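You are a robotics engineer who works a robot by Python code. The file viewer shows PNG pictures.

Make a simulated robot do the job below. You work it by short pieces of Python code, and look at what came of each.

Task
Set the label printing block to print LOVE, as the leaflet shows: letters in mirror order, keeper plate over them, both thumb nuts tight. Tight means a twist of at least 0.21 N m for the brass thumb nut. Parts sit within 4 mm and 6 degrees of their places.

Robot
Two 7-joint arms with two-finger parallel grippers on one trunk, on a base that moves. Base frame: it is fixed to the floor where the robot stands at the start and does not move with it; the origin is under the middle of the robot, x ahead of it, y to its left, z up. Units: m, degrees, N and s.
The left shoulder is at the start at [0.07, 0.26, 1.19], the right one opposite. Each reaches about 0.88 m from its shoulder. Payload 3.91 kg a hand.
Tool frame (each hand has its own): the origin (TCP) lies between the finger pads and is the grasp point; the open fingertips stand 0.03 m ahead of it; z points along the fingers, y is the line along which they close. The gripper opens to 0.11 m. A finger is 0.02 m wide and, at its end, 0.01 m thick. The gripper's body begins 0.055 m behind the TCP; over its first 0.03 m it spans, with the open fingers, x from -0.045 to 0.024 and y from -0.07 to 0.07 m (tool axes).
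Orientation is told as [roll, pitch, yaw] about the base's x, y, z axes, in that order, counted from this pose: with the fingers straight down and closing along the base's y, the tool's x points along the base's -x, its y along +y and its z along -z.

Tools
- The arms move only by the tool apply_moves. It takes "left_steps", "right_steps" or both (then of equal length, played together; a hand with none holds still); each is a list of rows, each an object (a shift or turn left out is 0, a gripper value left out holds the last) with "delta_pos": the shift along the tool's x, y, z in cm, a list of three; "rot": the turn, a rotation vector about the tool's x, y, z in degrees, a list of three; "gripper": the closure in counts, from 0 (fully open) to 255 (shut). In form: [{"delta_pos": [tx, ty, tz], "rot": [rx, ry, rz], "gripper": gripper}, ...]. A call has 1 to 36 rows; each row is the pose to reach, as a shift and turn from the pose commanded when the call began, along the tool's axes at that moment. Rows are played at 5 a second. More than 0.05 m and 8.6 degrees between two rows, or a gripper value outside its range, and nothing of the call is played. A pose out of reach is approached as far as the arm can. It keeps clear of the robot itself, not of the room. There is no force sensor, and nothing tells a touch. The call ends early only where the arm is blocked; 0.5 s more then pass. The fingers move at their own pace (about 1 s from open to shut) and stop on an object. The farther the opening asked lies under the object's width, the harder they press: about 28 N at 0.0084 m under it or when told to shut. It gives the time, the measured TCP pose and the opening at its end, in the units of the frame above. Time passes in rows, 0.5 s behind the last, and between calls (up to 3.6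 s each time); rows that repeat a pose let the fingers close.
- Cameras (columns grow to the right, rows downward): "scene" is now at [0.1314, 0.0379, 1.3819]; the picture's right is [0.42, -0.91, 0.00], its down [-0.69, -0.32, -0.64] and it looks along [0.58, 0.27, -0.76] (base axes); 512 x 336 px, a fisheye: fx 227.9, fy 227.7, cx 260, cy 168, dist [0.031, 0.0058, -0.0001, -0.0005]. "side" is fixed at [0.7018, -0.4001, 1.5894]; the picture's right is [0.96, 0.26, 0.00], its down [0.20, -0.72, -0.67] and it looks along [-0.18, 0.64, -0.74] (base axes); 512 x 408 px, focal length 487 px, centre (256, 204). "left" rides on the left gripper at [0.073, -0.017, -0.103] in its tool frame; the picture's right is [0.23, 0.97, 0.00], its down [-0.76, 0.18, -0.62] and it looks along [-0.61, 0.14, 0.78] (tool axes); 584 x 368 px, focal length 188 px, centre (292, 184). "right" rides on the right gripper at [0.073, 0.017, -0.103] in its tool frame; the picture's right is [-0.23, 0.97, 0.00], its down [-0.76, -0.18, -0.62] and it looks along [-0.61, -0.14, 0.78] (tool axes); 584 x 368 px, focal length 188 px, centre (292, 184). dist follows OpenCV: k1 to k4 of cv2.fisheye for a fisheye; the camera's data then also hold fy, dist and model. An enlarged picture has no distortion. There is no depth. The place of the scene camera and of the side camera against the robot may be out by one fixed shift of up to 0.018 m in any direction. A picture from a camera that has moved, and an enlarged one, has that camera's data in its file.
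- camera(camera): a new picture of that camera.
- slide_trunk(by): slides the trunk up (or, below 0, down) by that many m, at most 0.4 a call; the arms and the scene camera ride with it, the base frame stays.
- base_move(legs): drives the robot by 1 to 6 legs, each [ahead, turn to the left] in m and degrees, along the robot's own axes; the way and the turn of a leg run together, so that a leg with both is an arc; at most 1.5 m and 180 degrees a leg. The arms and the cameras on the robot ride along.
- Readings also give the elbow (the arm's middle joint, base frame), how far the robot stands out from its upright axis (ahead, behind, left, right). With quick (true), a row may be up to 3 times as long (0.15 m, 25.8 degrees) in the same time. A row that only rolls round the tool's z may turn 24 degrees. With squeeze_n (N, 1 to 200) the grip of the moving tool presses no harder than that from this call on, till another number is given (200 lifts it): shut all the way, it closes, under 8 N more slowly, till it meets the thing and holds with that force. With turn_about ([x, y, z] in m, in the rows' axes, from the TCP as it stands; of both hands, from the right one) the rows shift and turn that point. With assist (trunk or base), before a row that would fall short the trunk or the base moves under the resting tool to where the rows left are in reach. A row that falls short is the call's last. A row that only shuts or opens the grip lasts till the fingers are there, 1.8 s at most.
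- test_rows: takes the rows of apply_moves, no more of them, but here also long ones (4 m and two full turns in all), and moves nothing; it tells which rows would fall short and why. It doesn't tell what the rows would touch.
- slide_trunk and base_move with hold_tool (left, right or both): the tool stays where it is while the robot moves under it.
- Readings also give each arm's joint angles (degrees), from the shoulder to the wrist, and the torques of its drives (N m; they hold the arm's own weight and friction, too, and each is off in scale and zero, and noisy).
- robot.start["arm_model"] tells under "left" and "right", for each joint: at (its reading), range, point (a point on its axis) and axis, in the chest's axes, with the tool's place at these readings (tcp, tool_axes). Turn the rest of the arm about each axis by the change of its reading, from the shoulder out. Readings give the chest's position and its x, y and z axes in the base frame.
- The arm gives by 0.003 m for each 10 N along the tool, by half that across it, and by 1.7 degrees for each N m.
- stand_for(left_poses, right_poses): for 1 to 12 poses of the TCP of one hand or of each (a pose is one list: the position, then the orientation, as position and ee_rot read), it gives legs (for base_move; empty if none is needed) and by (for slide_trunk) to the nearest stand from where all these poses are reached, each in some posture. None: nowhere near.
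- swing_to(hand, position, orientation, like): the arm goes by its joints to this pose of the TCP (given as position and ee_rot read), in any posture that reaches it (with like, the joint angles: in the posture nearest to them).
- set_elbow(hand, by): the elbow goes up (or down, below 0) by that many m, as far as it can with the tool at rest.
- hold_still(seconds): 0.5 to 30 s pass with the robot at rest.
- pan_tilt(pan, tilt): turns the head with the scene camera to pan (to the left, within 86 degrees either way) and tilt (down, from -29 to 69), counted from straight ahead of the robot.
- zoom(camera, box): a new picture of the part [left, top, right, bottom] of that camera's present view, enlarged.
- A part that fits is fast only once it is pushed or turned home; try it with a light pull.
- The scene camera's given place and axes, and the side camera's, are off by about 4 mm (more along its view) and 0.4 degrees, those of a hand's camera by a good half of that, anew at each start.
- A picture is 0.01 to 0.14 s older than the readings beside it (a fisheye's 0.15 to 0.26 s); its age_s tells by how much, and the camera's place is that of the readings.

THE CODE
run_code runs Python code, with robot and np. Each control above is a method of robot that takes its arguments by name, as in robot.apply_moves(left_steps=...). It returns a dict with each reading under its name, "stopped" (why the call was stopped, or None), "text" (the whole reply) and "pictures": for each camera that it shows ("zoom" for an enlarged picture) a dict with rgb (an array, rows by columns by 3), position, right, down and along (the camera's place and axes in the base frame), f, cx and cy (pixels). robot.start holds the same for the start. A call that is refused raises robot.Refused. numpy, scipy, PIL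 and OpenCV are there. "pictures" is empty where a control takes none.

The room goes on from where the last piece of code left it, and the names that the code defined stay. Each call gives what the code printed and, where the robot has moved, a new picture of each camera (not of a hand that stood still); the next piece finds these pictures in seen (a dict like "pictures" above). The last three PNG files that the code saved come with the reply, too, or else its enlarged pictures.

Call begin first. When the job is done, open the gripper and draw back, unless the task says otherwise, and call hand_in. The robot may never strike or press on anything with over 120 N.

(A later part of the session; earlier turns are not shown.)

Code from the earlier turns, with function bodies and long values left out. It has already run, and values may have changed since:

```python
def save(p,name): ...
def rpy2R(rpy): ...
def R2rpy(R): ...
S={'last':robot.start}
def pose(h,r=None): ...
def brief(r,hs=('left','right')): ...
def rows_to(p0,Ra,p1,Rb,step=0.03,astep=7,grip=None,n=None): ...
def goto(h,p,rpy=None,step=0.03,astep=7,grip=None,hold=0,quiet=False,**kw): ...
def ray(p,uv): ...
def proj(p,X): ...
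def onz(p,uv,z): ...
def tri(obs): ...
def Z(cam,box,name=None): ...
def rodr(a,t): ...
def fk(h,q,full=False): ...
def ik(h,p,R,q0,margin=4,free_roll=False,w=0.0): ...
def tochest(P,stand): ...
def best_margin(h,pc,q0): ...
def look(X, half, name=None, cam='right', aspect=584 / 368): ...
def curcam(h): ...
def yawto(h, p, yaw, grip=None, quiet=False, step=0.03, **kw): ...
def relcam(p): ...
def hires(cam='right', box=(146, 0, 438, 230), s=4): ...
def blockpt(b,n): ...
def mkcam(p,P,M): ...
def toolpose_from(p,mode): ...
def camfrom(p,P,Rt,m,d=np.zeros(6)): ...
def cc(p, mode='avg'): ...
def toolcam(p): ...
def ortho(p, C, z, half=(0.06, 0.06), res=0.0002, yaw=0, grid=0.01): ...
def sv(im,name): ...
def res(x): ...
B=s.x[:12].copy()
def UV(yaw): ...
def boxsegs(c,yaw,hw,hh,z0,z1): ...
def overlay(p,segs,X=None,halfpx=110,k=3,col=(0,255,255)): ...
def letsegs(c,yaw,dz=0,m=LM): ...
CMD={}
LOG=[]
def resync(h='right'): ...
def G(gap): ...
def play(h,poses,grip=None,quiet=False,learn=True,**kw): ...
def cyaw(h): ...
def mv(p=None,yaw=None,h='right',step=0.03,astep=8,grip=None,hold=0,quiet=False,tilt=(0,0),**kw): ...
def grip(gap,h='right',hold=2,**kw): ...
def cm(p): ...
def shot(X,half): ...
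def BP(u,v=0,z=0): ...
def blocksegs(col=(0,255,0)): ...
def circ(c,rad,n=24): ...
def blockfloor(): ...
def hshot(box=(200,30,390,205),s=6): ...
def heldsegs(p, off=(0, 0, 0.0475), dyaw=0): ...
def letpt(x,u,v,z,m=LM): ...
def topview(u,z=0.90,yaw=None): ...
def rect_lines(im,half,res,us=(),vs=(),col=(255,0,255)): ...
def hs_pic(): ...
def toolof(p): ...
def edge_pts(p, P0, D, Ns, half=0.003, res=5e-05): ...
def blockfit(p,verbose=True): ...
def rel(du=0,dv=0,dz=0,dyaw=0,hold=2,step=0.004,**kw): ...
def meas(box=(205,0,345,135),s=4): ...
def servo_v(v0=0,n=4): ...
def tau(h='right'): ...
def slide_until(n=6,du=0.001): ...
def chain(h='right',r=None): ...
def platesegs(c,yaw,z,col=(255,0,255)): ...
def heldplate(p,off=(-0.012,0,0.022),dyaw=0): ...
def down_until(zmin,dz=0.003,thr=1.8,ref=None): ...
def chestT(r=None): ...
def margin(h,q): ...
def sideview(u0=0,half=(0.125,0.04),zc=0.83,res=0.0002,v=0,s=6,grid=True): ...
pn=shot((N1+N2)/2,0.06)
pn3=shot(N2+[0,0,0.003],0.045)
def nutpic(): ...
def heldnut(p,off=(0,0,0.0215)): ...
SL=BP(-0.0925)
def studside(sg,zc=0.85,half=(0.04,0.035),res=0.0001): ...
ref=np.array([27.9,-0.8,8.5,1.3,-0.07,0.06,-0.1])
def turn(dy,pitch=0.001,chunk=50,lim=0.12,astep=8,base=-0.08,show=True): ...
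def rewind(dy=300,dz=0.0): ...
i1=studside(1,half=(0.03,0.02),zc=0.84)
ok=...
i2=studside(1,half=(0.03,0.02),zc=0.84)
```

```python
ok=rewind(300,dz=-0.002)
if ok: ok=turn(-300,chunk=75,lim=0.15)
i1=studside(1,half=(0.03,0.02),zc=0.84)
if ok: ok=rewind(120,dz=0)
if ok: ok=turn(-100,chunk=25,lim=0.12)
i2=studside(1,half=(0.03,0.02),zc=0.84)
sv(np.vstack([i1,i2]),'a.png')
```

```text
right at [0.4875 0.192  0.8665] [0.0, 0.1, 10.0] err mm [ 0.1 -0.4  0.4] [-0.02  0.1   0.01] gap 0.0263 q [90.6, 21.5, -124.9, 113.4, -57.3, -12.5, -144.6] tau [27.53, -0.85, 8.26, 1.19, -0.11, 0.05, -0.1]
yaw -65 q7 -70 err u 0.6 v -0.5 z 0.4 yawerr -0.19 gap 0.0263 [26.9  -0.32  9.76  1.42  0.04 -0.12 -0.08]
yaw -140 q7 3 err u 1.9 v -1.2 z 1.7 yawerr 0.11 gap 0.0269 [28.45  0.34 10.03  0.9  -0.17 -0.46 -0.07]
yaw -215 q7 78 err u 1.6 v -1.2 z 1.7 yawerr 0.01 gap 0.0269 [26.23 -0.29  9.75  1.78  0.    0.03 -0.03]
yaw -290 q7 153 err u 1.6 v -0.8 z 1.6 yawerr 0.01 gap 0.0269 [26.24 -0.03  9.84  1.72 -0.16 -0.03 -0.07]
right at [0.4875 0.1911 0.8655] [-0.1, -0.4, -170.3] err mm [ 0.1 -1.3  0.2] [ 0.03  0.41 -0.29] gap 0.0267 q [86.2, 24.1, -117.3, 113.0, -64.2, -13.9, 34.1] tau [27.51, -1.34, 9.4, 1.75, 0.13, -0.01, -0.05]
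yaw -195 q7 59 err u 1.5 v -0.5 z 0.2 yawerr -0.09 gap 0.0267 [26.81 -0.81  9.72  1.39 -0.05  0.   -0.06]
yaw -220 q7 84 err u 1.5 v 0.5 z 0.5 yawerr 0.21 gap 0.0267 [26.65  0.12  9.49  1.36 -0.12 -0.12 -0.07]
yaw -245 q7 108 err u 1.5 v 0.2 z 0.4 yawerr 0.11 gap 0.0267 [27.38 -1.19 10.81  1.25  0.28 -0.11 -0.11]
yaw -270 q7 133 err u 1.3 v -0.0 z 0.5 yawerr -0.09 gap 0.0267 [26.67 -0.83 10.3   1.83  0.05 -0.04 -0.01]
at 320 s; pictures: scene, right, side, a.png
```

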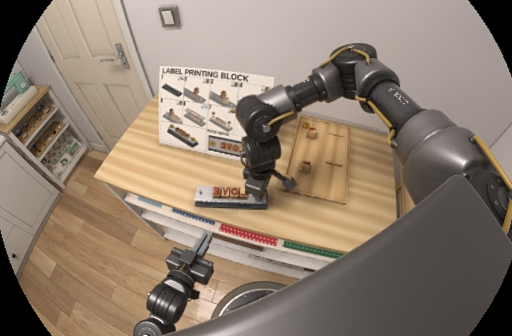

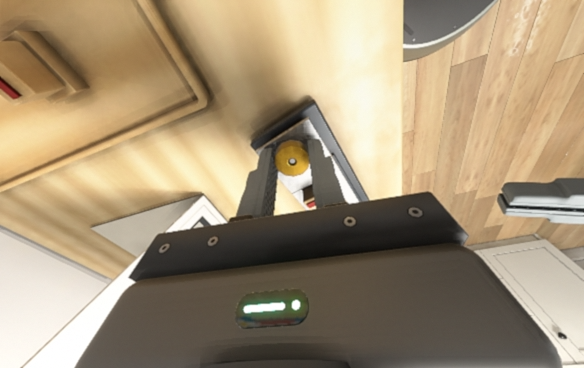

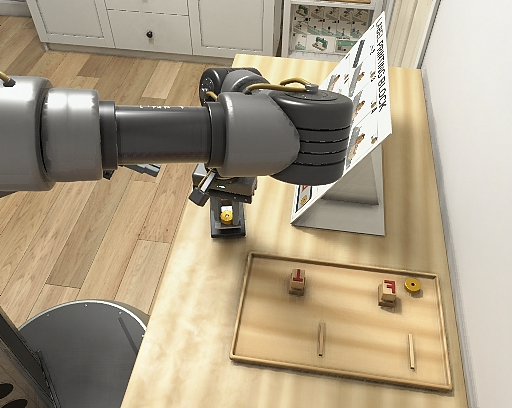

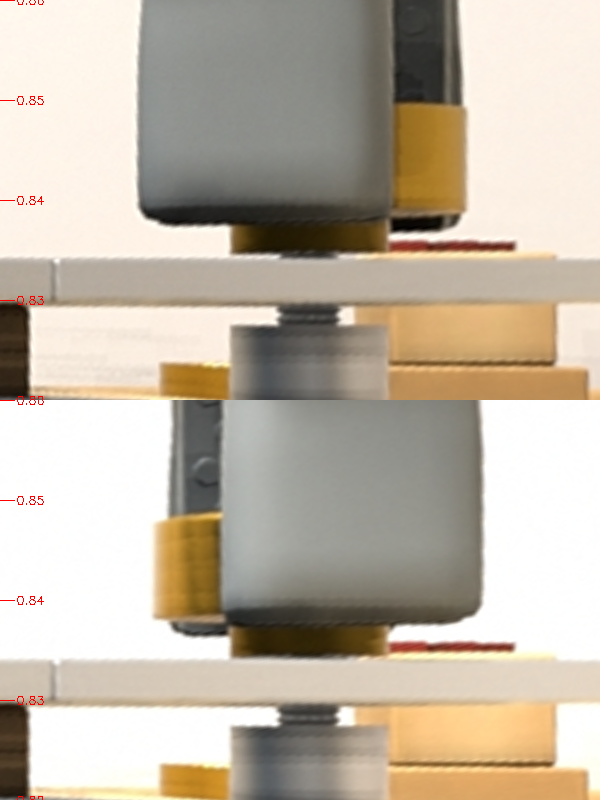

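```python
RN_state=dict(p=CMD['right'][0].copy(),yaw=cyaw('right'))
grip(0.038,hold=2,learn=False,quiet=True)
mv(CMD['right'][0]+[0,0,0.065],step=0.015)
N2=onz(pn3,(292.5,182.5),0.8182);print(N2)
sv(ortho(pn3,N2,N2[2],half=(0.025,0.025),res=0.0001,yaw=6.5)[0],'b.png')
mv([0.72,0.08,0.93],-290,quiet=True)
mv([0.77,0.10,0.90],-353.5,quiet=True)
mv([0.82,0.13,0.885],step=0.02)
p0,Ra,_=CMD['right']
print(robot.test_rows(right_steps=rows_to(p0,Ra,np.array([N2[0],N2[1],0.885]),Ra)+rows_to(p0,Ra,np.array([N2[0],N2[1],0.838]),Ra)[-1:])['text'])
```

```text
right at [0.4881 0.1926 0.9296] [-0.1, 0.2, 89.9] err mm [ 0.7  0.2 -0.4] [-0.2  -0.1  -0.09] gap 0.0378 q [91.4, 25.9, -109.8, 119.7, -72.7, -8.2, 139.9] tau [26.46, -1.15, 9.41, 1.09, -0.11, 0.22, -0.13]
[0.8566 0.1468 0.8182]
right at [0.82   0.1305 0.8834] [0.0, 0.3, 6.6] err mm [ 0.   0.5 -1.6] [-0.03  0.3   0.1 ] gap 0.0378 q [84.4, 38.9, -110.4, 54.1, -67.9, 10.4, 148.8] tau [32.02, 0.55, 7.9, -0.47, 0.02, 0.02, -0.03]
every row is in reach
at 328 s; pictures: scene, right, side, b.png
```

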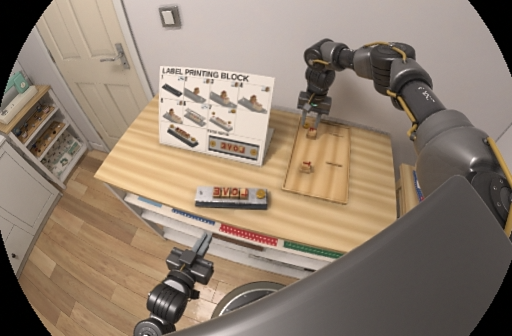

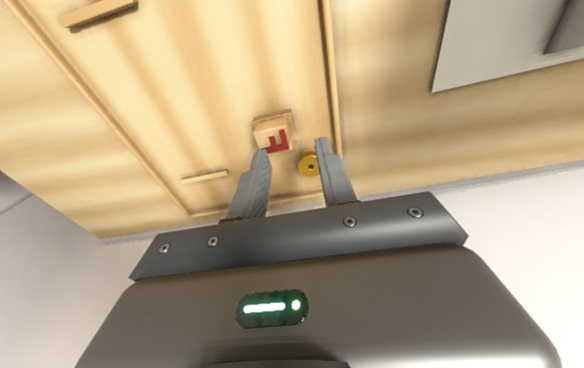

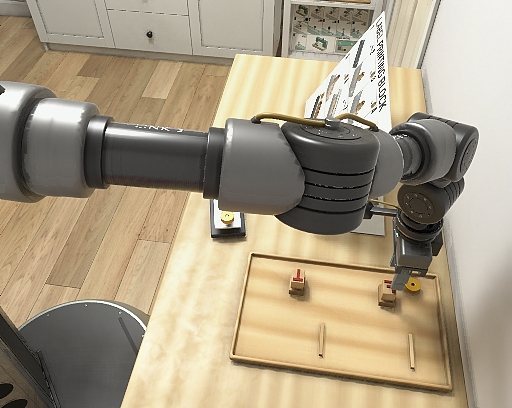

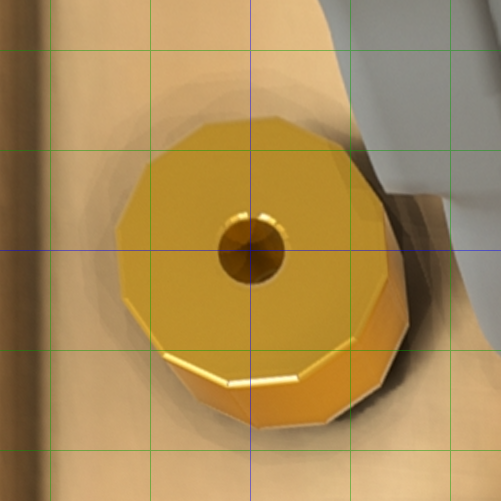

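```python
mv([N2[0],N2[1],0.885],-348,grip=G(0.034),step=0.015)
mv([N2[0],N2[1],0.858],step=0.01,hold=2)
pn4=shot(N2+[0.005,0.012,0],0.055)
sv(overlay(pn4,circ(N2,0.0136)+circ(N2,0.0033)),'a.png')
print(chain()[0][3:6])
sv(np.hstack([ortho(q,N2+[0.01,0.02,0],0.808,half=(0.03,0.04),res=0.00015,yaw=6.5)[0] for q in (pn,pn3,pn4)]),'b.png')
```

```text
right at [0.8557 0.1475 0.8851] [0.2, 0.3, 12.1] err mm [-0.9  0.7  0.1] [0.13 0.34 0.1 ] gap 0.0338 q [83.1, 27.3, -122.0, 28.6, -65.5, 27.1, 134.4] tau [34.0, 1.21, 3.89, -2.18, -0.08, 0.05, -0.05]
right at [0.8583 0.1465 0.857 ] [0.2, -0.1, 11.9] err mm [ 1.7 -0.3 -1. ] [ 0.22 -0.06 -0.11] gap 0.0338 q [79.4, 23.8, -128.3, 22.2, -60.4, 33.8, 136.4] tau [33.66, 0.66, 1.97, -3.14, 0.02, 0.13, -0.06]
[[0.6386 0.0424 1.1902]
 [0.8204 0.168  1.1127]
 [0.8571 0.1458 1.0482]]
at 330 s; pictures: scene, right, side, a.png, b.png
```

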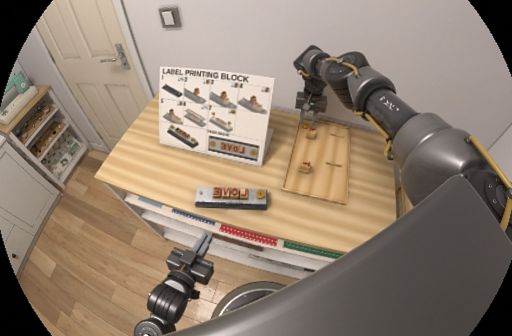

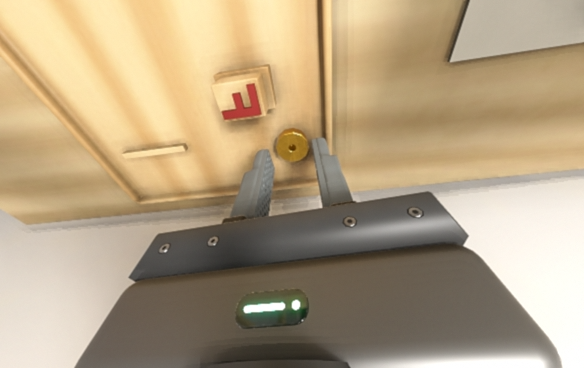

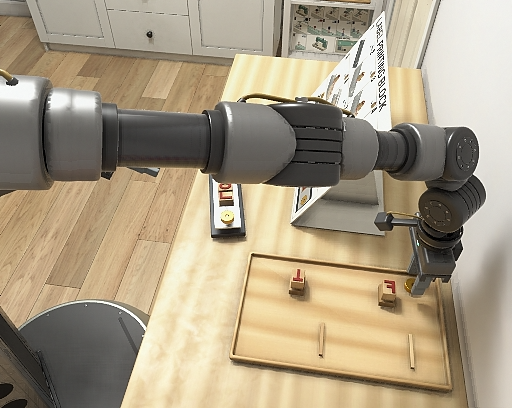

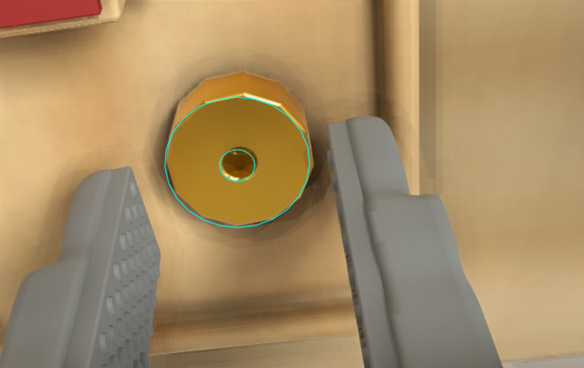

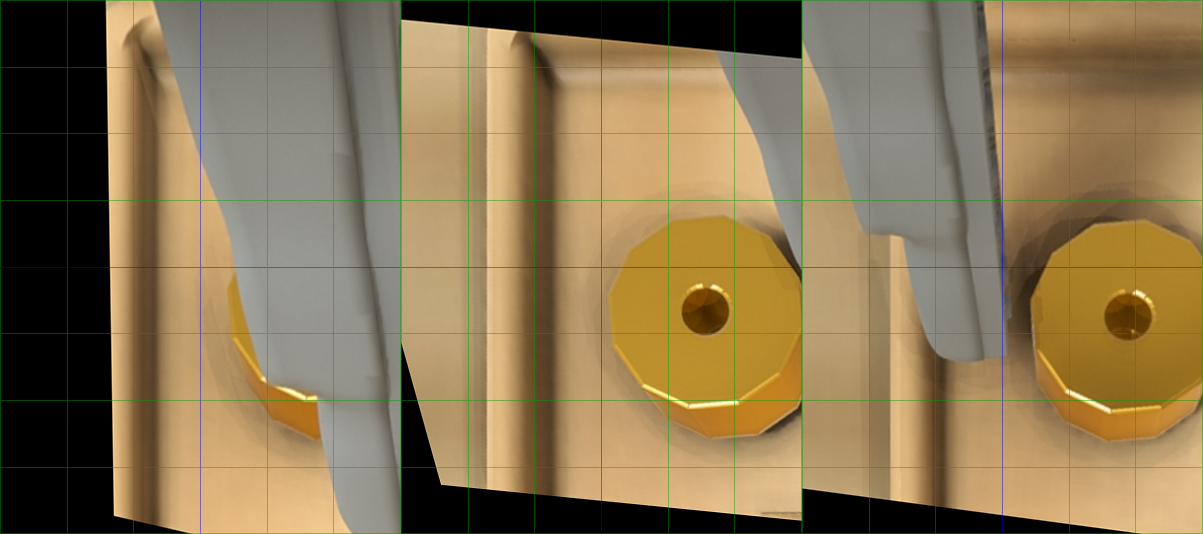

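```python
mv([N2[0]-0.0002,N2[1]-0.0003,0.8402],step=0.006,hold=2)
grip(0,hold=6)
mv(CMD['right'][0]+[0,0,0.012],step=0.004,hold=1,quiet=True)
mv(CMD['right'][0]+[0,0,0.035],step=0.012,hold=1)
pb=nutpic();sv(overlay(pb,heldnut(pb)),'c.png')
mv([0.78,0.10,0.92],step=0.02,quiet=True)
mv([0.72,0.08,0.93],-260,step=0.02,quiet=True)
mv([0.52,0.15,0.93],-200,step=0.025,quiet=True)
mv([SL[0],SL[1],0.93],-100,step=0.025,quiet=True)
mv(None,10,quiet=True)
mv([SL[0],SL[1],0.884],step=0.012,hold=2)
sv(studside(-1,half=(0.03,0.03)),'a.png')
p=hshot(box=(200,70,360,190),s=6)
sv(overlay(p,heldnut(p)+platesegs(BP(0),B[2]-90,0.8305)),'b.png')
P_,R_=toolof(p);U,V=UV(B[2]);print((P_-BP(0))@U,(P_-BP(0))@V,P_[2],R2rpy(R_))
```

```text
right at [0.8579 0.1468 0.8389] [0.1, 0.0, 11.9] err mm [ 1.5  0.3 -1.3] [ 0.1   0.02 -0.1 ] gap 0.0338 q [77.1, 22.3, -132.3, 19.5, -56.6, 37.5, 139.0] tau [33.23, 1.22, 1.87, -3.18, -0.14, 0.08, -0.09]
right at [0.8579 0.1469 0.8384] [0.1, 0.0, 11.9] err mm [ 1.4  0.4 -1.7] [ 0.09  0.02 -0.09] gap 0.0254 q [77.0, 22.2, -132.5, 19.4, -56.5, 37.7, 139.2] tau [34.14, 1.3, 2.0, -3.69, -0.08, 0.1, -0.11]
right at [0.8566 0.1454 0.8876] [0.1, 0.0, 11.9] err mm [ 0.  -1.2  0.6] [ 0.1   0.02 -0.07] gap 0.0254 q [82.9, 27.4, -120.1, 27.9, -66.8, 25.6, 133.1] tau [34.53, 0.31, 3.32, -2.49, -0.12, 0.18, -0.15]
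right at [0.4225 0.3656 0.8832] [-0.1, 0.0, 10.1] err mm [-1.  -1.  -0.8] [-0.1  -0.02  0.1 ] gap 0.0254 q [96.9, -7.1, -131.3, 84.0, -48.7, 10.9, -140.0] tau [31.19, 0.09, 7.84, -0.99, -0.03, -0.01, -0.04]
-0.09214990529147896 -0.00047954830093014343 0.8833138217073989 [-0.0813 -0.0237 10.0773]
at 350 s; pictures: scene, right, side, c.png, a.png, b.png
```

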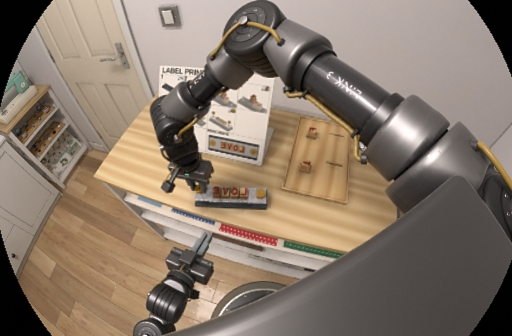

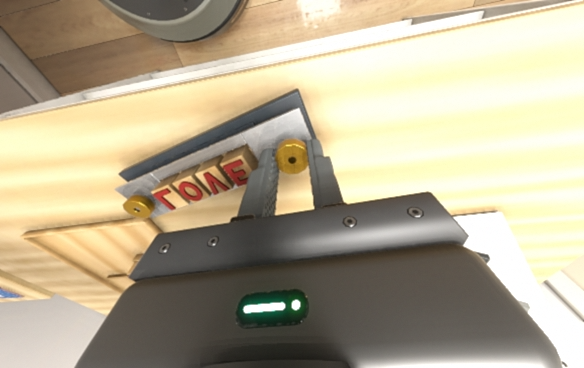

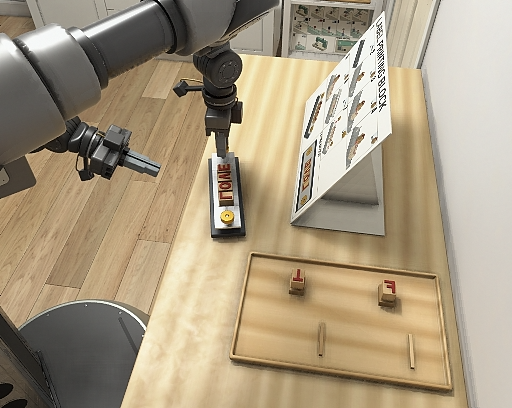

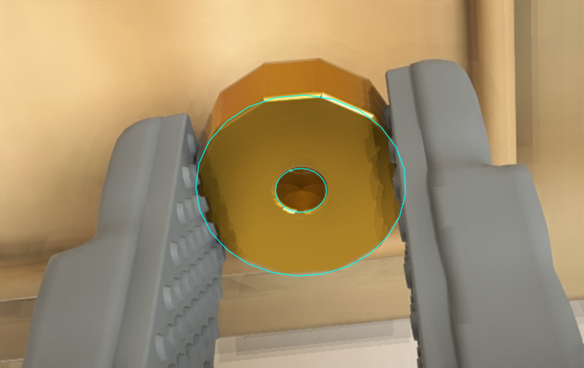

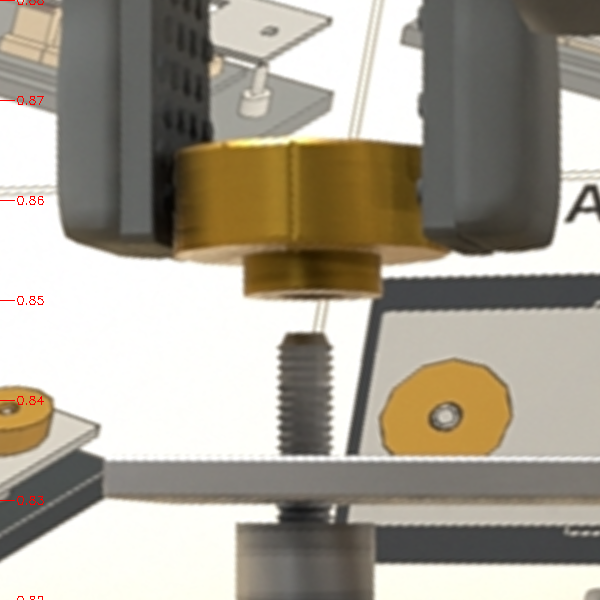

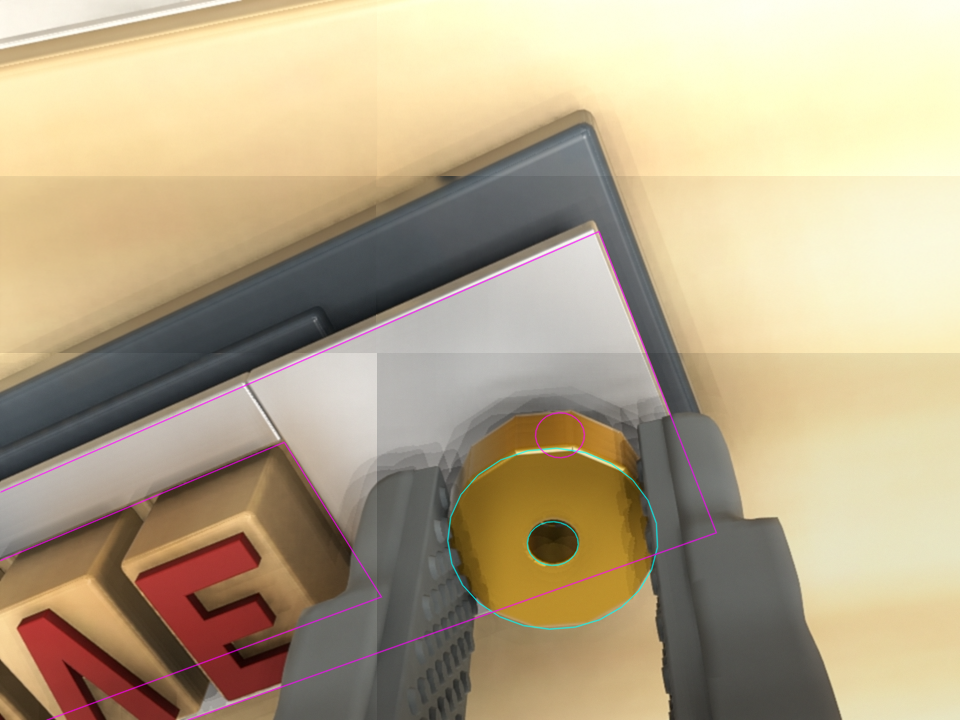

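```python
rel(du=-0.0006,dv=-0.0002,quiet=True)
ref=tau();print(ref)
i0=studside(-1,half=(0.03,0.02),zc=0.845)
down_until(0.873,dz=0.002,ref=ref,thr=1.4)
i1=studside(-1,half=(0.03,0.02),zc=0.845)
sv(np.vstack([i0,i1]),'a.png')
```

```text
[30.43  0.58  7.97 -0.95 -0.05  0.1  -0.08]
z 0.8819 err u -0.7 v -0.2 z -0.6 [31.16  0.09  7.68 -0.88 -0.03  0.08 -0.07]
z 0.8799 err u -1.0 v 0.8 z 0.2 [30.3  -0.21  7.67 -0.9  -0.03  0.02 -0.04]
z 0.8779 err u -0.5 v -0.0 z 0.2 [30.18  0.02  7.71 -1.28 -0.04  0.07 -0.08]
z 0.8759 err u 0.3 v -0.7 z -0.4 [30.   -1.09  7.92 -0.72  0.01  0.09 -0.07]
z 0.8739 err u 0.4 v -1.1 z -0.3 [30.88 -0.28  8.21 -0.7  -0.05  0.03 -0.01]
z 0.8730 err u 0.1 v -0.8 z 0.0 [30.96 -0.22  8.07 -1.   -0.01  0.1  -0.06]
at 355 s; pictures: scene, right, side, a.png
```

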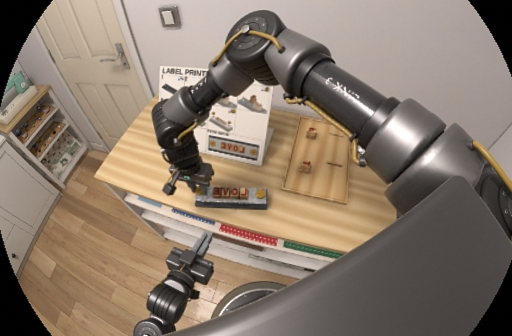

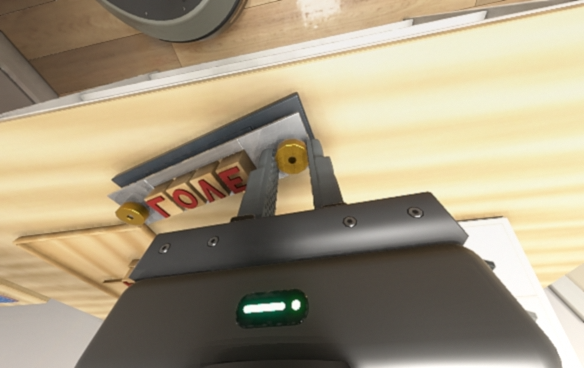

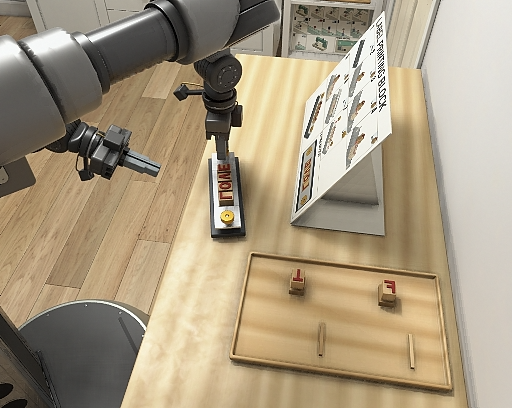

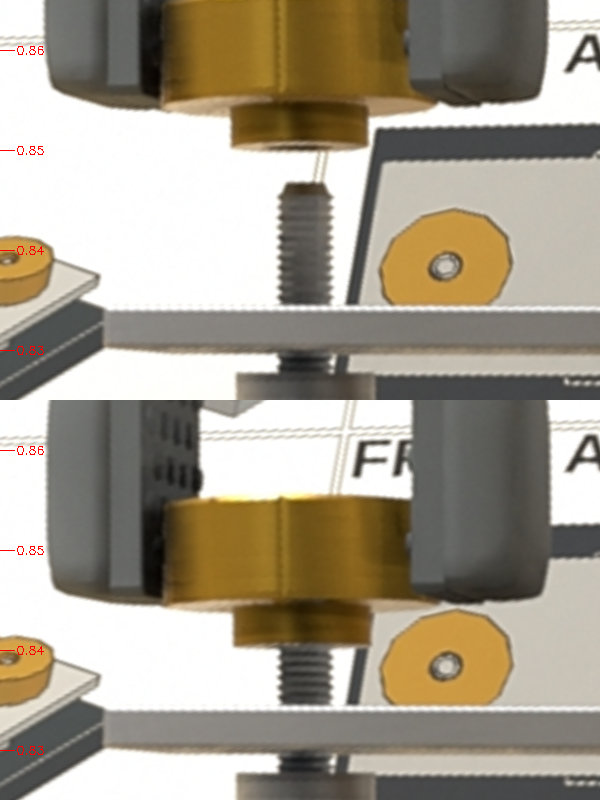

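```python
rel(du=0.0002,quiet=True)
down_until(0.8688,dz=0.001,ref=np.array([30.6,0,7.9,-0.9,-0.03,0.07,-0.06]),thr=1.4)
i0=studside(-1,half=(0.03,0.02),zc=0.84)
ok=turn(-300,chunk=60,lim=0.15)
i1=studside(-1,half=(0.03,0.02),zc=0.84)
sv(np.vstack([i0,i1]),'a.png')
```

```text
z 0.8720 err u 0.4 v 0.5 z -0.7 [30.88 -0.46  8.08 -0.53 -0.04  0.04 -0.06]
z 0.8710 err u 0.4 v 0.4 z 0.3 [30.8  -0.04  8.27 -0.55 -0.08  0.12 -0.07]
z 0.8700 err u 0.4 v -0.4 z 0.3 [29.57  0.    7.28 -0.32 -0.04  0.1  -0.06]
z 0.8690 err u 0.4 v -0.4 z 1.3 [29.29 -0.44  7.15 -0.46 -0.08  0.15 -0.1 ]
z 0.8688 err u 0.4 v -0.4 z 1.4 [27.69 -0.54  6.65 -0.43  0.08 -0.01 -0.07]
contact
yaw -50 q7 -89 err u 0.5 v -0.5 z 1.5 yawerr 0.09 gap 0.0254 [26.68 -0.84  8.13  0.52  0.05  0.06 -0.05]
yaw -110 q7 -34 err u 0.5 v -0.6 z 1.4 yawerr 0.29 gap 0.0254 [27.4  -1.41  8.42  0.49  0.01  0.01 -0.1 ]
yaw -170 q7 26 err u 0.8 v -0.3 z 1.5 yawerr 0.09 gap 0.0254 [26.94 -2.09  7.9   0.57 -0.07 -0.05 -0.09]
yaw -230 q7 85 err u 0.7 v -0.1 z 1.6 yawerr 0.19 gap 0.0254 [27.47 -1.45  7.9   0.28 -0.06 -0.43 -0.08]
yaw -290 q7 144 err u 0.7 v -0.1 z 1.5 yawerr -0.11 gap 0.0254 [26.08 -1.91  7.98  0.68 -0.02  0.09 -0.01]
at 369 s; pictures: scene, right, side, a.png
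```

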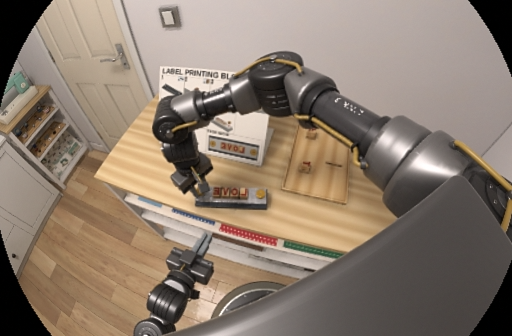

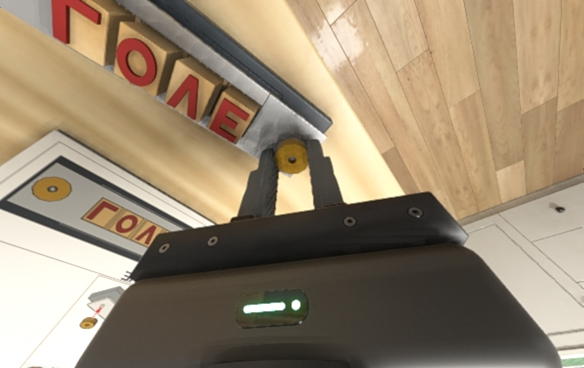

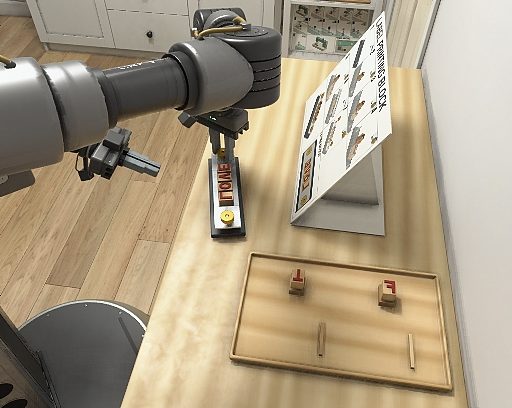

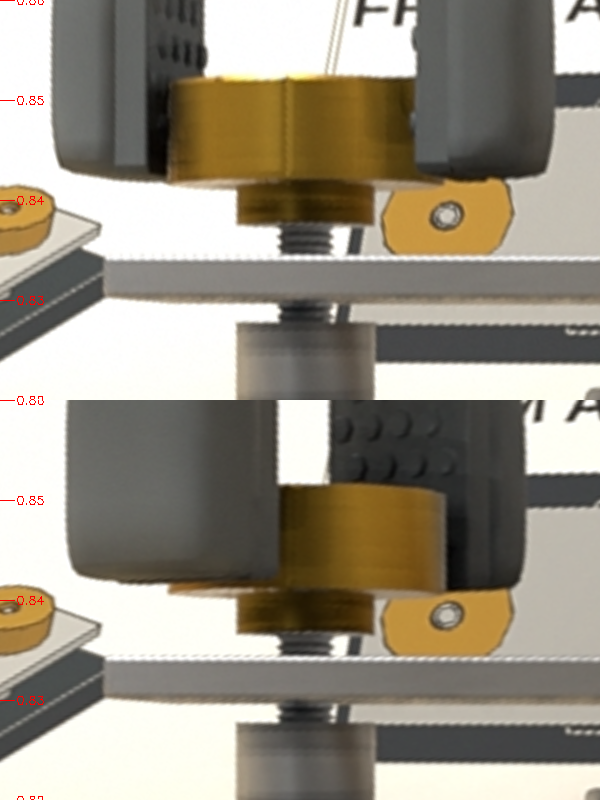

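```python
ok=rewind(300,dz=-0.0008)
if ok: ok=turn(-300,chunk=75,lim=0.15)
i1=studside(-1,half=(0.03,0.02),zc=0.84)
if ok: ok=rewind(300,dz=0)
if ok: ok=turn(-300,chunk=50,lim=0.15)
i2=studside(-1,half=(0.03,0.02),zc=0.84)
sv(np.vstack([i1,i2]),'a.png')
```

```text
right at [0.4242 0.3664 0.8666] [-0.1, -0.1, 10.2] err mm [ 1.1 -0.4 -0.6] [-0.08 -0.12  0.19] gap 0.0266 q [94.0, -7.2, -131.3, 81.7, -49.0, 9.5, -141.8] tau [29.65, 0.3, 7.09, -0.36, -0.41, 0.37, -0.06]
yaw -65 q7 -75 err u 1.1 v 0.4 z -0.6 yawerr -0.11 gap 0.0266 [32.08 -1.85 11.13 -0.57  0.46 -0.3  -0.13]
yaw -140 q7 -5 err u 0.0 v -1.2 z -1.0 yawerr -0.21 gap 0.0265 [32.71 -1.31 11.06  0.6   0.11 -0.21 -0.09]
yaw -215 q7 70 err u 0.2 v -0.6 z -0.2 yawerr -0.11 gap 0.0265 [31.33 -0.38  8.77 -0.29 -0.55 -0.45 -0.05]
yaw -290 q7 144 err u -0.9 v -0.3 z -1.2 yawerr 0.29 gap 0.0265 [30.19 -1.35  9.71  0.74 -0.2  -0.08 -0.09]
right at [0.4237 0.3663 0.8654] [-0.1, 0.1, 10.3] err mm [ 0.6 -0.5 -0.9] [-0.12  0.08  0.29] gap 0.0271 q [93.6, -7.0, -130.3, 81.4, -50.1, 9.2, -142.4] tau [30.99, -0.51, 8.1, -1.0, 0.05, -0.06, -0.07]
yaw -40 q7 -98 err u 0.9 v 0.2 z -1.0 yawerr 0.09 gap 0.0271 [30.48 -0.67  9.26 -0.68 -0.06 -0.05  0.  ]
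yaw -90 q7 -53 err u 1.0 v -0.0 z -1.0 yawerr -0.11 gap 0.0271 [30.76 -1.57  9.41  0.12 -0.08 -0.02 -0.05]
yaw -140 q7 -6 err u 0.7 v -0.1 z -0.9 yawerr -0.11 gap 0.0271 [33.4  -1.52 11.12 -0.36  0.24 -0.65 -0.12]
yaw -190 q7 46 err u 0.1 v -0.1 z -0.4 yawerr -0.31 gap 0.0270 [30.72 -1.83  9.34  0.32 -0.1  -0.11 -0.12]
yaw -240 q7 94 err u -0.2 v 0.1 z -0.3 yawerr 0.09 gap 0.0270 [29.31 -0.37  8.91  1.   -0.63  0.07  0.02]
yaw -290 q7 143 err u -0.0 v 0.4 z -0.4 yawerr 0.29 gap 0.0270 [30.7  -1.9   9.89  0.69 -0.1  -0.1  -0.04]
at 411 s; pictures: scene, right, side, a.png
```

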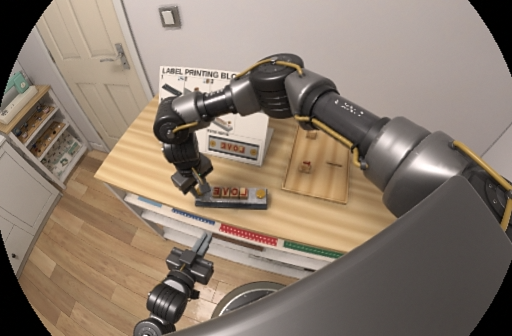

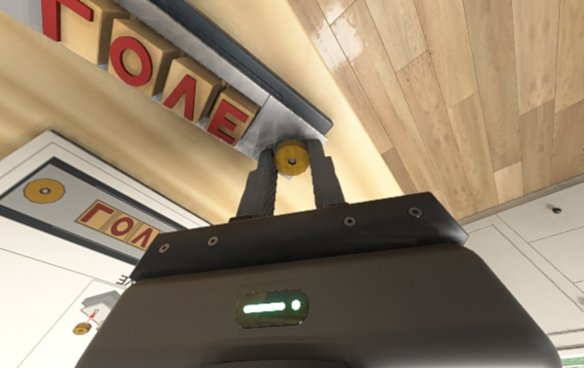

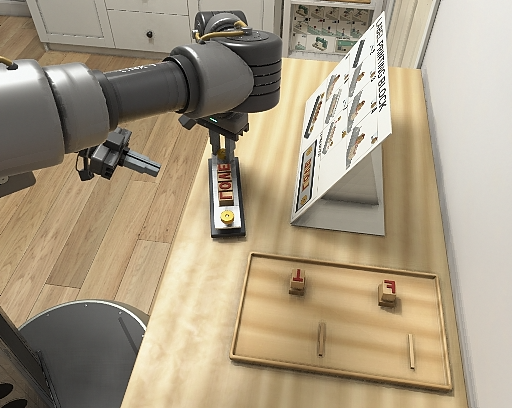

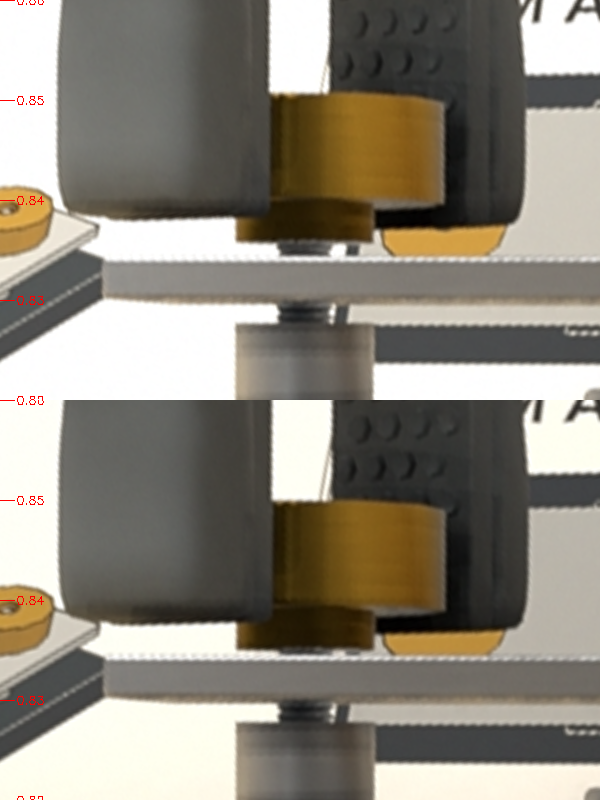

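```python
def t7(n=4):
    v=[]
    for k in range(n):
        r=robot.hold_still(seconds=0.5);S['last']=r;v.append(r['right_joint torques'][6])
    return float(np.mean(v))
ok=rewind(300,dz=0.0002)
b7=t7(8);print('baseline',b7)
if ok: ok=turn(-140,chunk=35,lim=0.13,base=b7)
def creep(step,n,lim,b7,avg=2):
    for k in range(n):
        r=mv(CMD['right'][0]+[0,0,-0.001*step/360],cyaw('right')-step,astep=3,learn=False,quiet=True)
        t=(tau()[6]+avg*t7(avg))/(avg+1);ye=((S['last']['right_ee_rot'][2]-cyaw('right')+180)%360-180)
        print('yaw %.0f tau7-b %.3f yawerr %.2f gap %.4f'%(cyaw('right'),t-b7,ye,S['last']['right_finger_gap']),tau()[:6])
        if abs(t-b7)>lim or r['odd']: return True
    return False
if ok: print(creep(8,14,0.09,b7))
sv(studside(-1,half=(0.03,0.02),zc=0.84),'a.png')
save(nutpic(),'b.png')
```

```text
right at [0.4235 0.3668 0.8653] [-0.2, -0.1, 9.9] err mm [ 0.4 -0.  -0.4] [-0.18 -0.13 -0.11] gap 0.025 q [93.2, -6.8, -129.7, 81.1, -50.9, 8.9, -142.5] tau [30.85, -0.99, 8.51, -0.63, 0.2, 0.03, -0.07]
baseline -0.09375
yaw -25 q7 -112 err u 0.5 v 0.2 z -0.4 yawerr 0.29 gap 0.0250 [28.67 -1.29  8.96 -0.31  0.21  0.13 -0.07]
yaw -60 q7 -80 err u 0.3 v -0.6 z 1.1 yawerr 0.19 gap 0.0250 [30.4  -2.22 10.54 -0.43  0.48 -0.13 -0.01]
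yaw -95 q7 -49 err u 0.2 v -1.0 z 1.1 yawerr 0.09 gap 0.0250 [29.23 -2.24 10.12  0.12  0.44 -0.1  -0.07]
yaw -130 q7 -15 err u 0.5 v -0.6 z -0.3 yawerr -0.11 gap 0.0250 [28.85 -1.64  9.54  0.18  0.   -0.05 -0.05]
yaw -138 tau7-b 0.024 yawerr 0.29 gap 0.0250 [29.01 -1.57  8.86  0.82  0.03  0.04]
yaw -146 tau7-b 0.020 yawerr -0.01 gap 0.0250 [32.06 -1.37 10.77  0.23  0.55 -0.49]
yaw -154 tau7-b 0.047 yawerr 0.09 gap 0.0250 [31.86 -0.88  9.23  0.1  -0.13 -0.42]
yaw -162 tau7-b 0.064 yawerr -0.01 gap 0.0250 [31.28 -0.84  8.63 -0.2  -0.1  -0.54]
yaw -170 tau7-b 0.060 yawerr 0.29 gap 0.0250 [32.92 -1.1   9.04 -0.35 -0.19 -0.51]
yaw -178 tau7-b 0.050 yawerr 0.09 gap 0.0250 [31.21 -0.88  8.34 -0.17 -0.09 -0.59]
yaw -186 tau7-b -0.010 yawerr -0.11 gap 0.0250 [29.61 -1.6   8.6   0.37 -0.05 -0.1 ]
yaw -194 tau7-b 0.047 yawerr -0.11 gap 0.0250 [28.52 -0.87  7.51  0.4  -0.52  0.12]
yaw -202 tau7-b -0.006 yawerr 0.09 gap 0.0250 [30.79 -2.21  9.22  0.83  0.01 -0.02]
yaw -210 tau7-b -0.016 yawerr 0.29 gap 0.0250 [30.74 -1.86  9.73  0.61 -0.07  0.05]
yaw -218 tau7-b 0.050 yawerr 0.09 gap 0.0250 [29.7  -0.79  8.07  0.91 -0.74  0.25]
yaw -226 tau7-b 0.030 yawerr 0.19 gap 0.0250 [30.81 -2.38  9.78  0.81  0.03  0.02]
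yaw -234 tau7-b 0.017 yawerr -0.11 gap 0.0250 [29.86 -1.14  8.12  1.2  -0.63  0.23]
yaw -242 tau7-b 0.044 yawerr 0.09 gap 0.0250 [29.52 -1.01  8.18  1.01 -0.65  0.23]
False
at 457 s; pictures: scene, right, side, a.png, b.png
```

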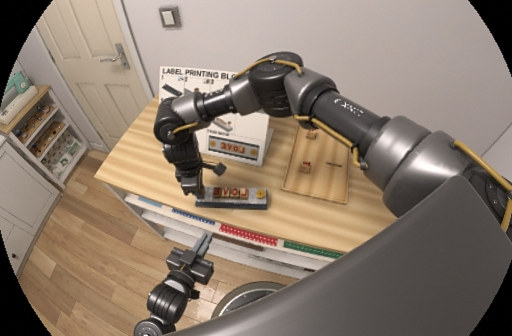

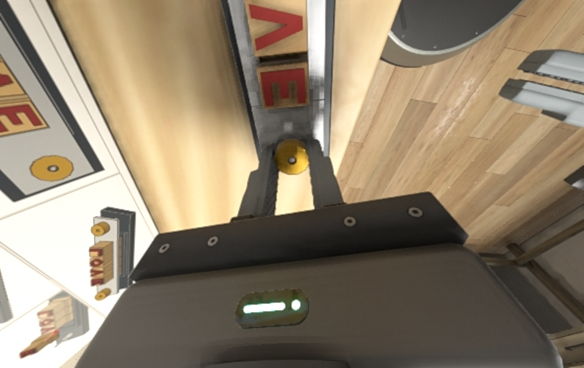

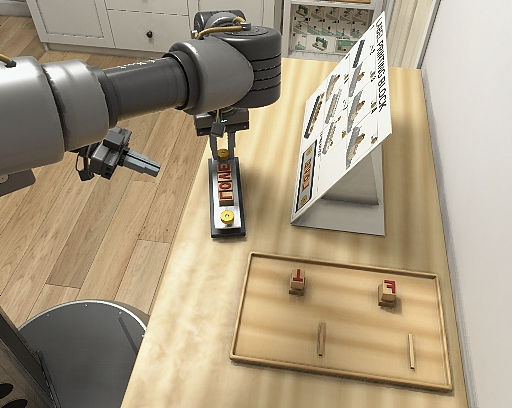

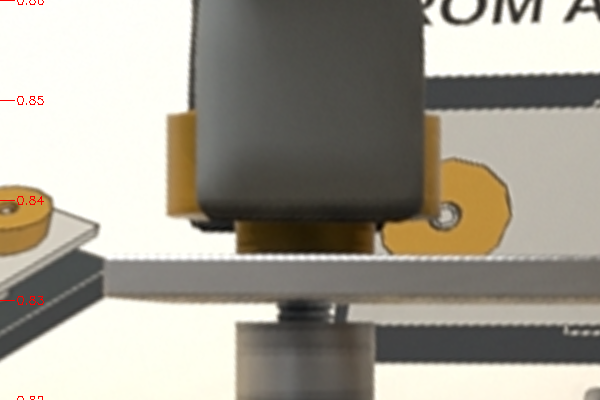

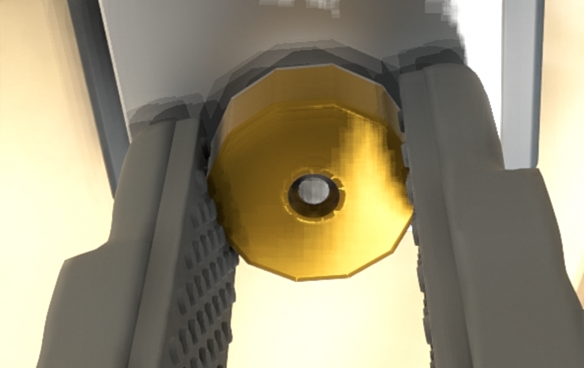

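```python
i0=studside(1,half=(0.03,0.02),zc=0.84)
print(creep(6,9,0.10,b7))
i1=studside(-1,half=(0.03,0.02),zc=0.84);i2=studside(1,half=(0.03,0.02),zc=0.84)
sv(np.vstack([np.hstack([i0*0,i0]),np.hstack([i1,i2])]),'a.png')
save(nutpic(),'b.png')
```

```text
yaw -248 tau7-b 0.050 yawerr -0.21 gap 0.0250 [29.68 -0.83  8.37  0.86 -0.64  0.27]
yaw -254 tau7-b 0.030 yawerr 0.19 gap 0.0250 [30.62 -2.05  9.24  0.9  -0.11  0.13]
yaw -260 tau7-b 0.054 yawerr -0.11 gap 0.0250 [29.89 -1.15  8.17  1.11 -0.65  0.19]
yaw -266 tau7-b 0.024 yawerr 0.29 gap 0.0250 [30.81 -2.02  9.76  0.98  0.05  0.06]
yaw -272 tau7-b 0.037 yawerr 0.19 gap 0.0250 [29.64 -1.17  8.26  0.57 -0.6   0.25]
yaw -278 tau7-b 0.047 yawerr -0.01 gap 0.0250 [29.39 -1.04  7.84  1.14 -0.78  0.25]
yaw -284 tau7-b -0.016 yawerr 0.19 gap 0.0250 [29.56 -0.97  8.32  1.01 -0.66  0.28]
yaw -290 tau7-b 0.034 yawerr -0.01 gap 0.0250 [29.63 -1.07  8.4   0.66 -0.67  0.23]
yaw -296 tau7-b 0.020 yawerr 0.19 gap 0.0250 [30.67 -1.86  9.32  1.1  -0.05  0.08]
False
at 473 s; pictures: scene, right, side, a.png, b.png
```

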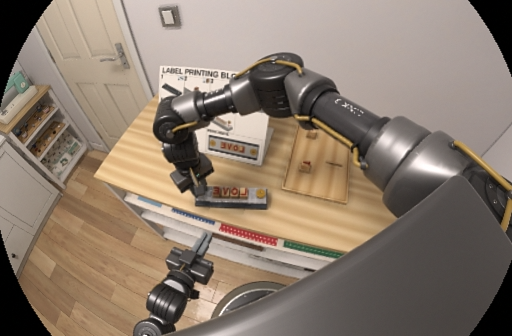

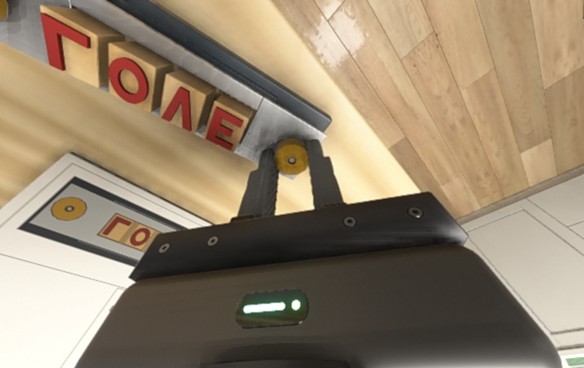

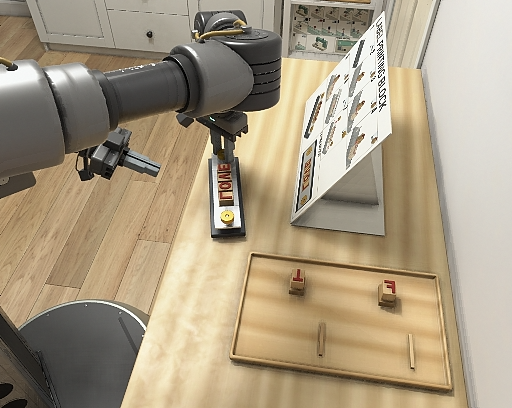

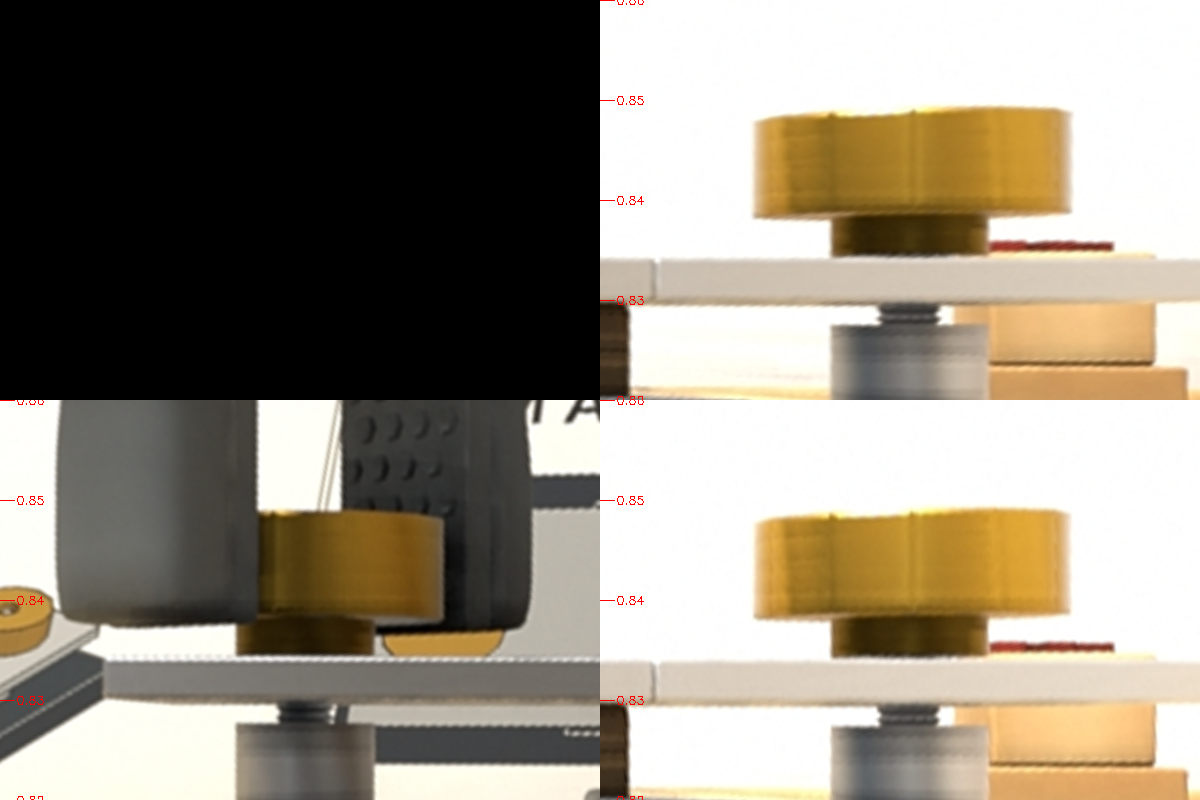

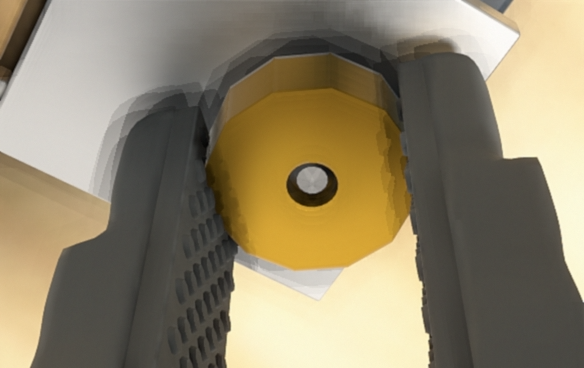

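```python
ok=rewind(210,dz=0.0003)
b7=t7(8);print('baseline',b7)
print(creep(6,22,0.11,b7,avg=1))
i1=studside(-1,half=(0.03,0.02),zc=0.84);i2=studside(1,half=(0.03,0.02),zc=0.84)
sv(np.hstack([i1,i2]),'a.png')
save(nutpic(),'b.png')
```

```text
right at [0.4228 0.367  0.8645] [-0.1, -0.2, -85.7] err mm [-0.3  0.2 -0.6] [-0.21  0.09  0.29] gap 0.0268 q [92.0, -6.0, -127.6, 80.6, -52.9, 7.9, -48.3] tau [30.73, -0.37, 7.84, -1.18, -0.22, -0.12, -0.01]
baseline -0.051250000000000004
yaw -92 tau7-b -0.024 yawerr -0.11 gap 0.0268 [31.21 -0.89  7.87 -0.97 -0.08  0.03]
yaw -98 tau7-b -0.019 yawerr -0.01 gap 0.0268 [31.45 -0.57  8.71 -0.34 -0.02 -0.04]
yaw -104 tau7-b 0.046 yawerr 0.19 gap 0.0268 [32.74 -0.91  9.45 -0.81 -0.09 -0.1 ]
yaw -110 tau7-b -0.074 yawerr -0.11 gap 0.0268 [34.91 -0.66 10.53 -0.92  0.02 -0.11]
yaw -116 tau7-b -0.034 yawerr 0.29 gap 0.0268 [35.61 -0.25 10.33 -1.23  0.03 -0.2 ]
yaw -122 tau7-b 0.001 yawerr -0.01 gap 0.0268 [35.03 -1.35 10.15 -1.12 -0.17 -0.13]
yaw -128 tau7-b 0.031 yawerr 0.19 gap 0.0268 [33.13 -1.58  9.31 -0.45 -0.12 -0.23]
yaw -134 tau7-b -0.004 yawerr -0.01 gap 0.0268 [35.32 -1.29 10.74 -0.56 -0.05 -0.27]
yaw -140 tau7-b -0.009 yawerr 0.09 gap 0.0268 [35.2  -0.74 10.79 -0.41  0.06 -0.18]
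yaw -146 tau7-b -0.064 yawerr -0.11 gap 0.0268 [34.88 -0.72 11.08 -0.39  0.04 -0.17]
yaw -152 tau7-b -0.024 yawerr -0.11 gap 0.0268 [35.3  -0.84 11.23  0.08  0.12 -0.27]
yaw -158 tau7-b -0.029 yawerr 0.19 gap 0.0267 [33.68 -2.22 11.4   0.83  0.07  0.36]
yaw -164 tau7-b 0.031 yawerr -0.11 gap 0.0267 [32.68 -3.02 11.63  1.08  0.08  0.45]
yaw -170 tau7-b 0.051 yawerr 0.09 gap 0.0267 [34.71 -1.81 11.65  0.24  0.1  -0.25]
yaw -176 tau7-b -0.054 yawerr 0.19 gap 0.0267 [32.83 -2.73 11.57  1.16  0.13  0.62]
yaw -182 tau7-b -0.004 yawerr -0.01 gap 0.0267 [34.45 -1.44 11.36  0.86  0.09 -0.17]
yaw -188 tau7-b -0.014 yawerr 0.19 gap 0.0267 [35.47 -1.61 11.39  0.29  0.03 -0.32]
yaw -194 tau7-b 0.001 yawerr -0.11 gap 0.0267 [35.55 -1.42 11.82  0.31  0.05 -0.24]
yaw -200 tau7-b -0.064 yawerr 0.09 gap 0.0267 [31.13 -3.7  10.83  1.8   0.05  0.44]
yaw -206 tau7-b 0.031 yawerr 0.29 gap 0.0267 [31.96 -3.26 11.94  1.42  0.08  0.37]
yaw -212 tau7-b 0.021 yawerr -0.01 gap 0.0267 [32.85 -3.   11.65  1.65  0.12  0.41]
yaw -218 tau7-b 0.001 yawerr 0.29 gap 0.0267 [32.53 -3.41 11.6   1.48  0.14  0.63]
False
at 512 s; pictures: scene, right, side, a.png, b.png
```

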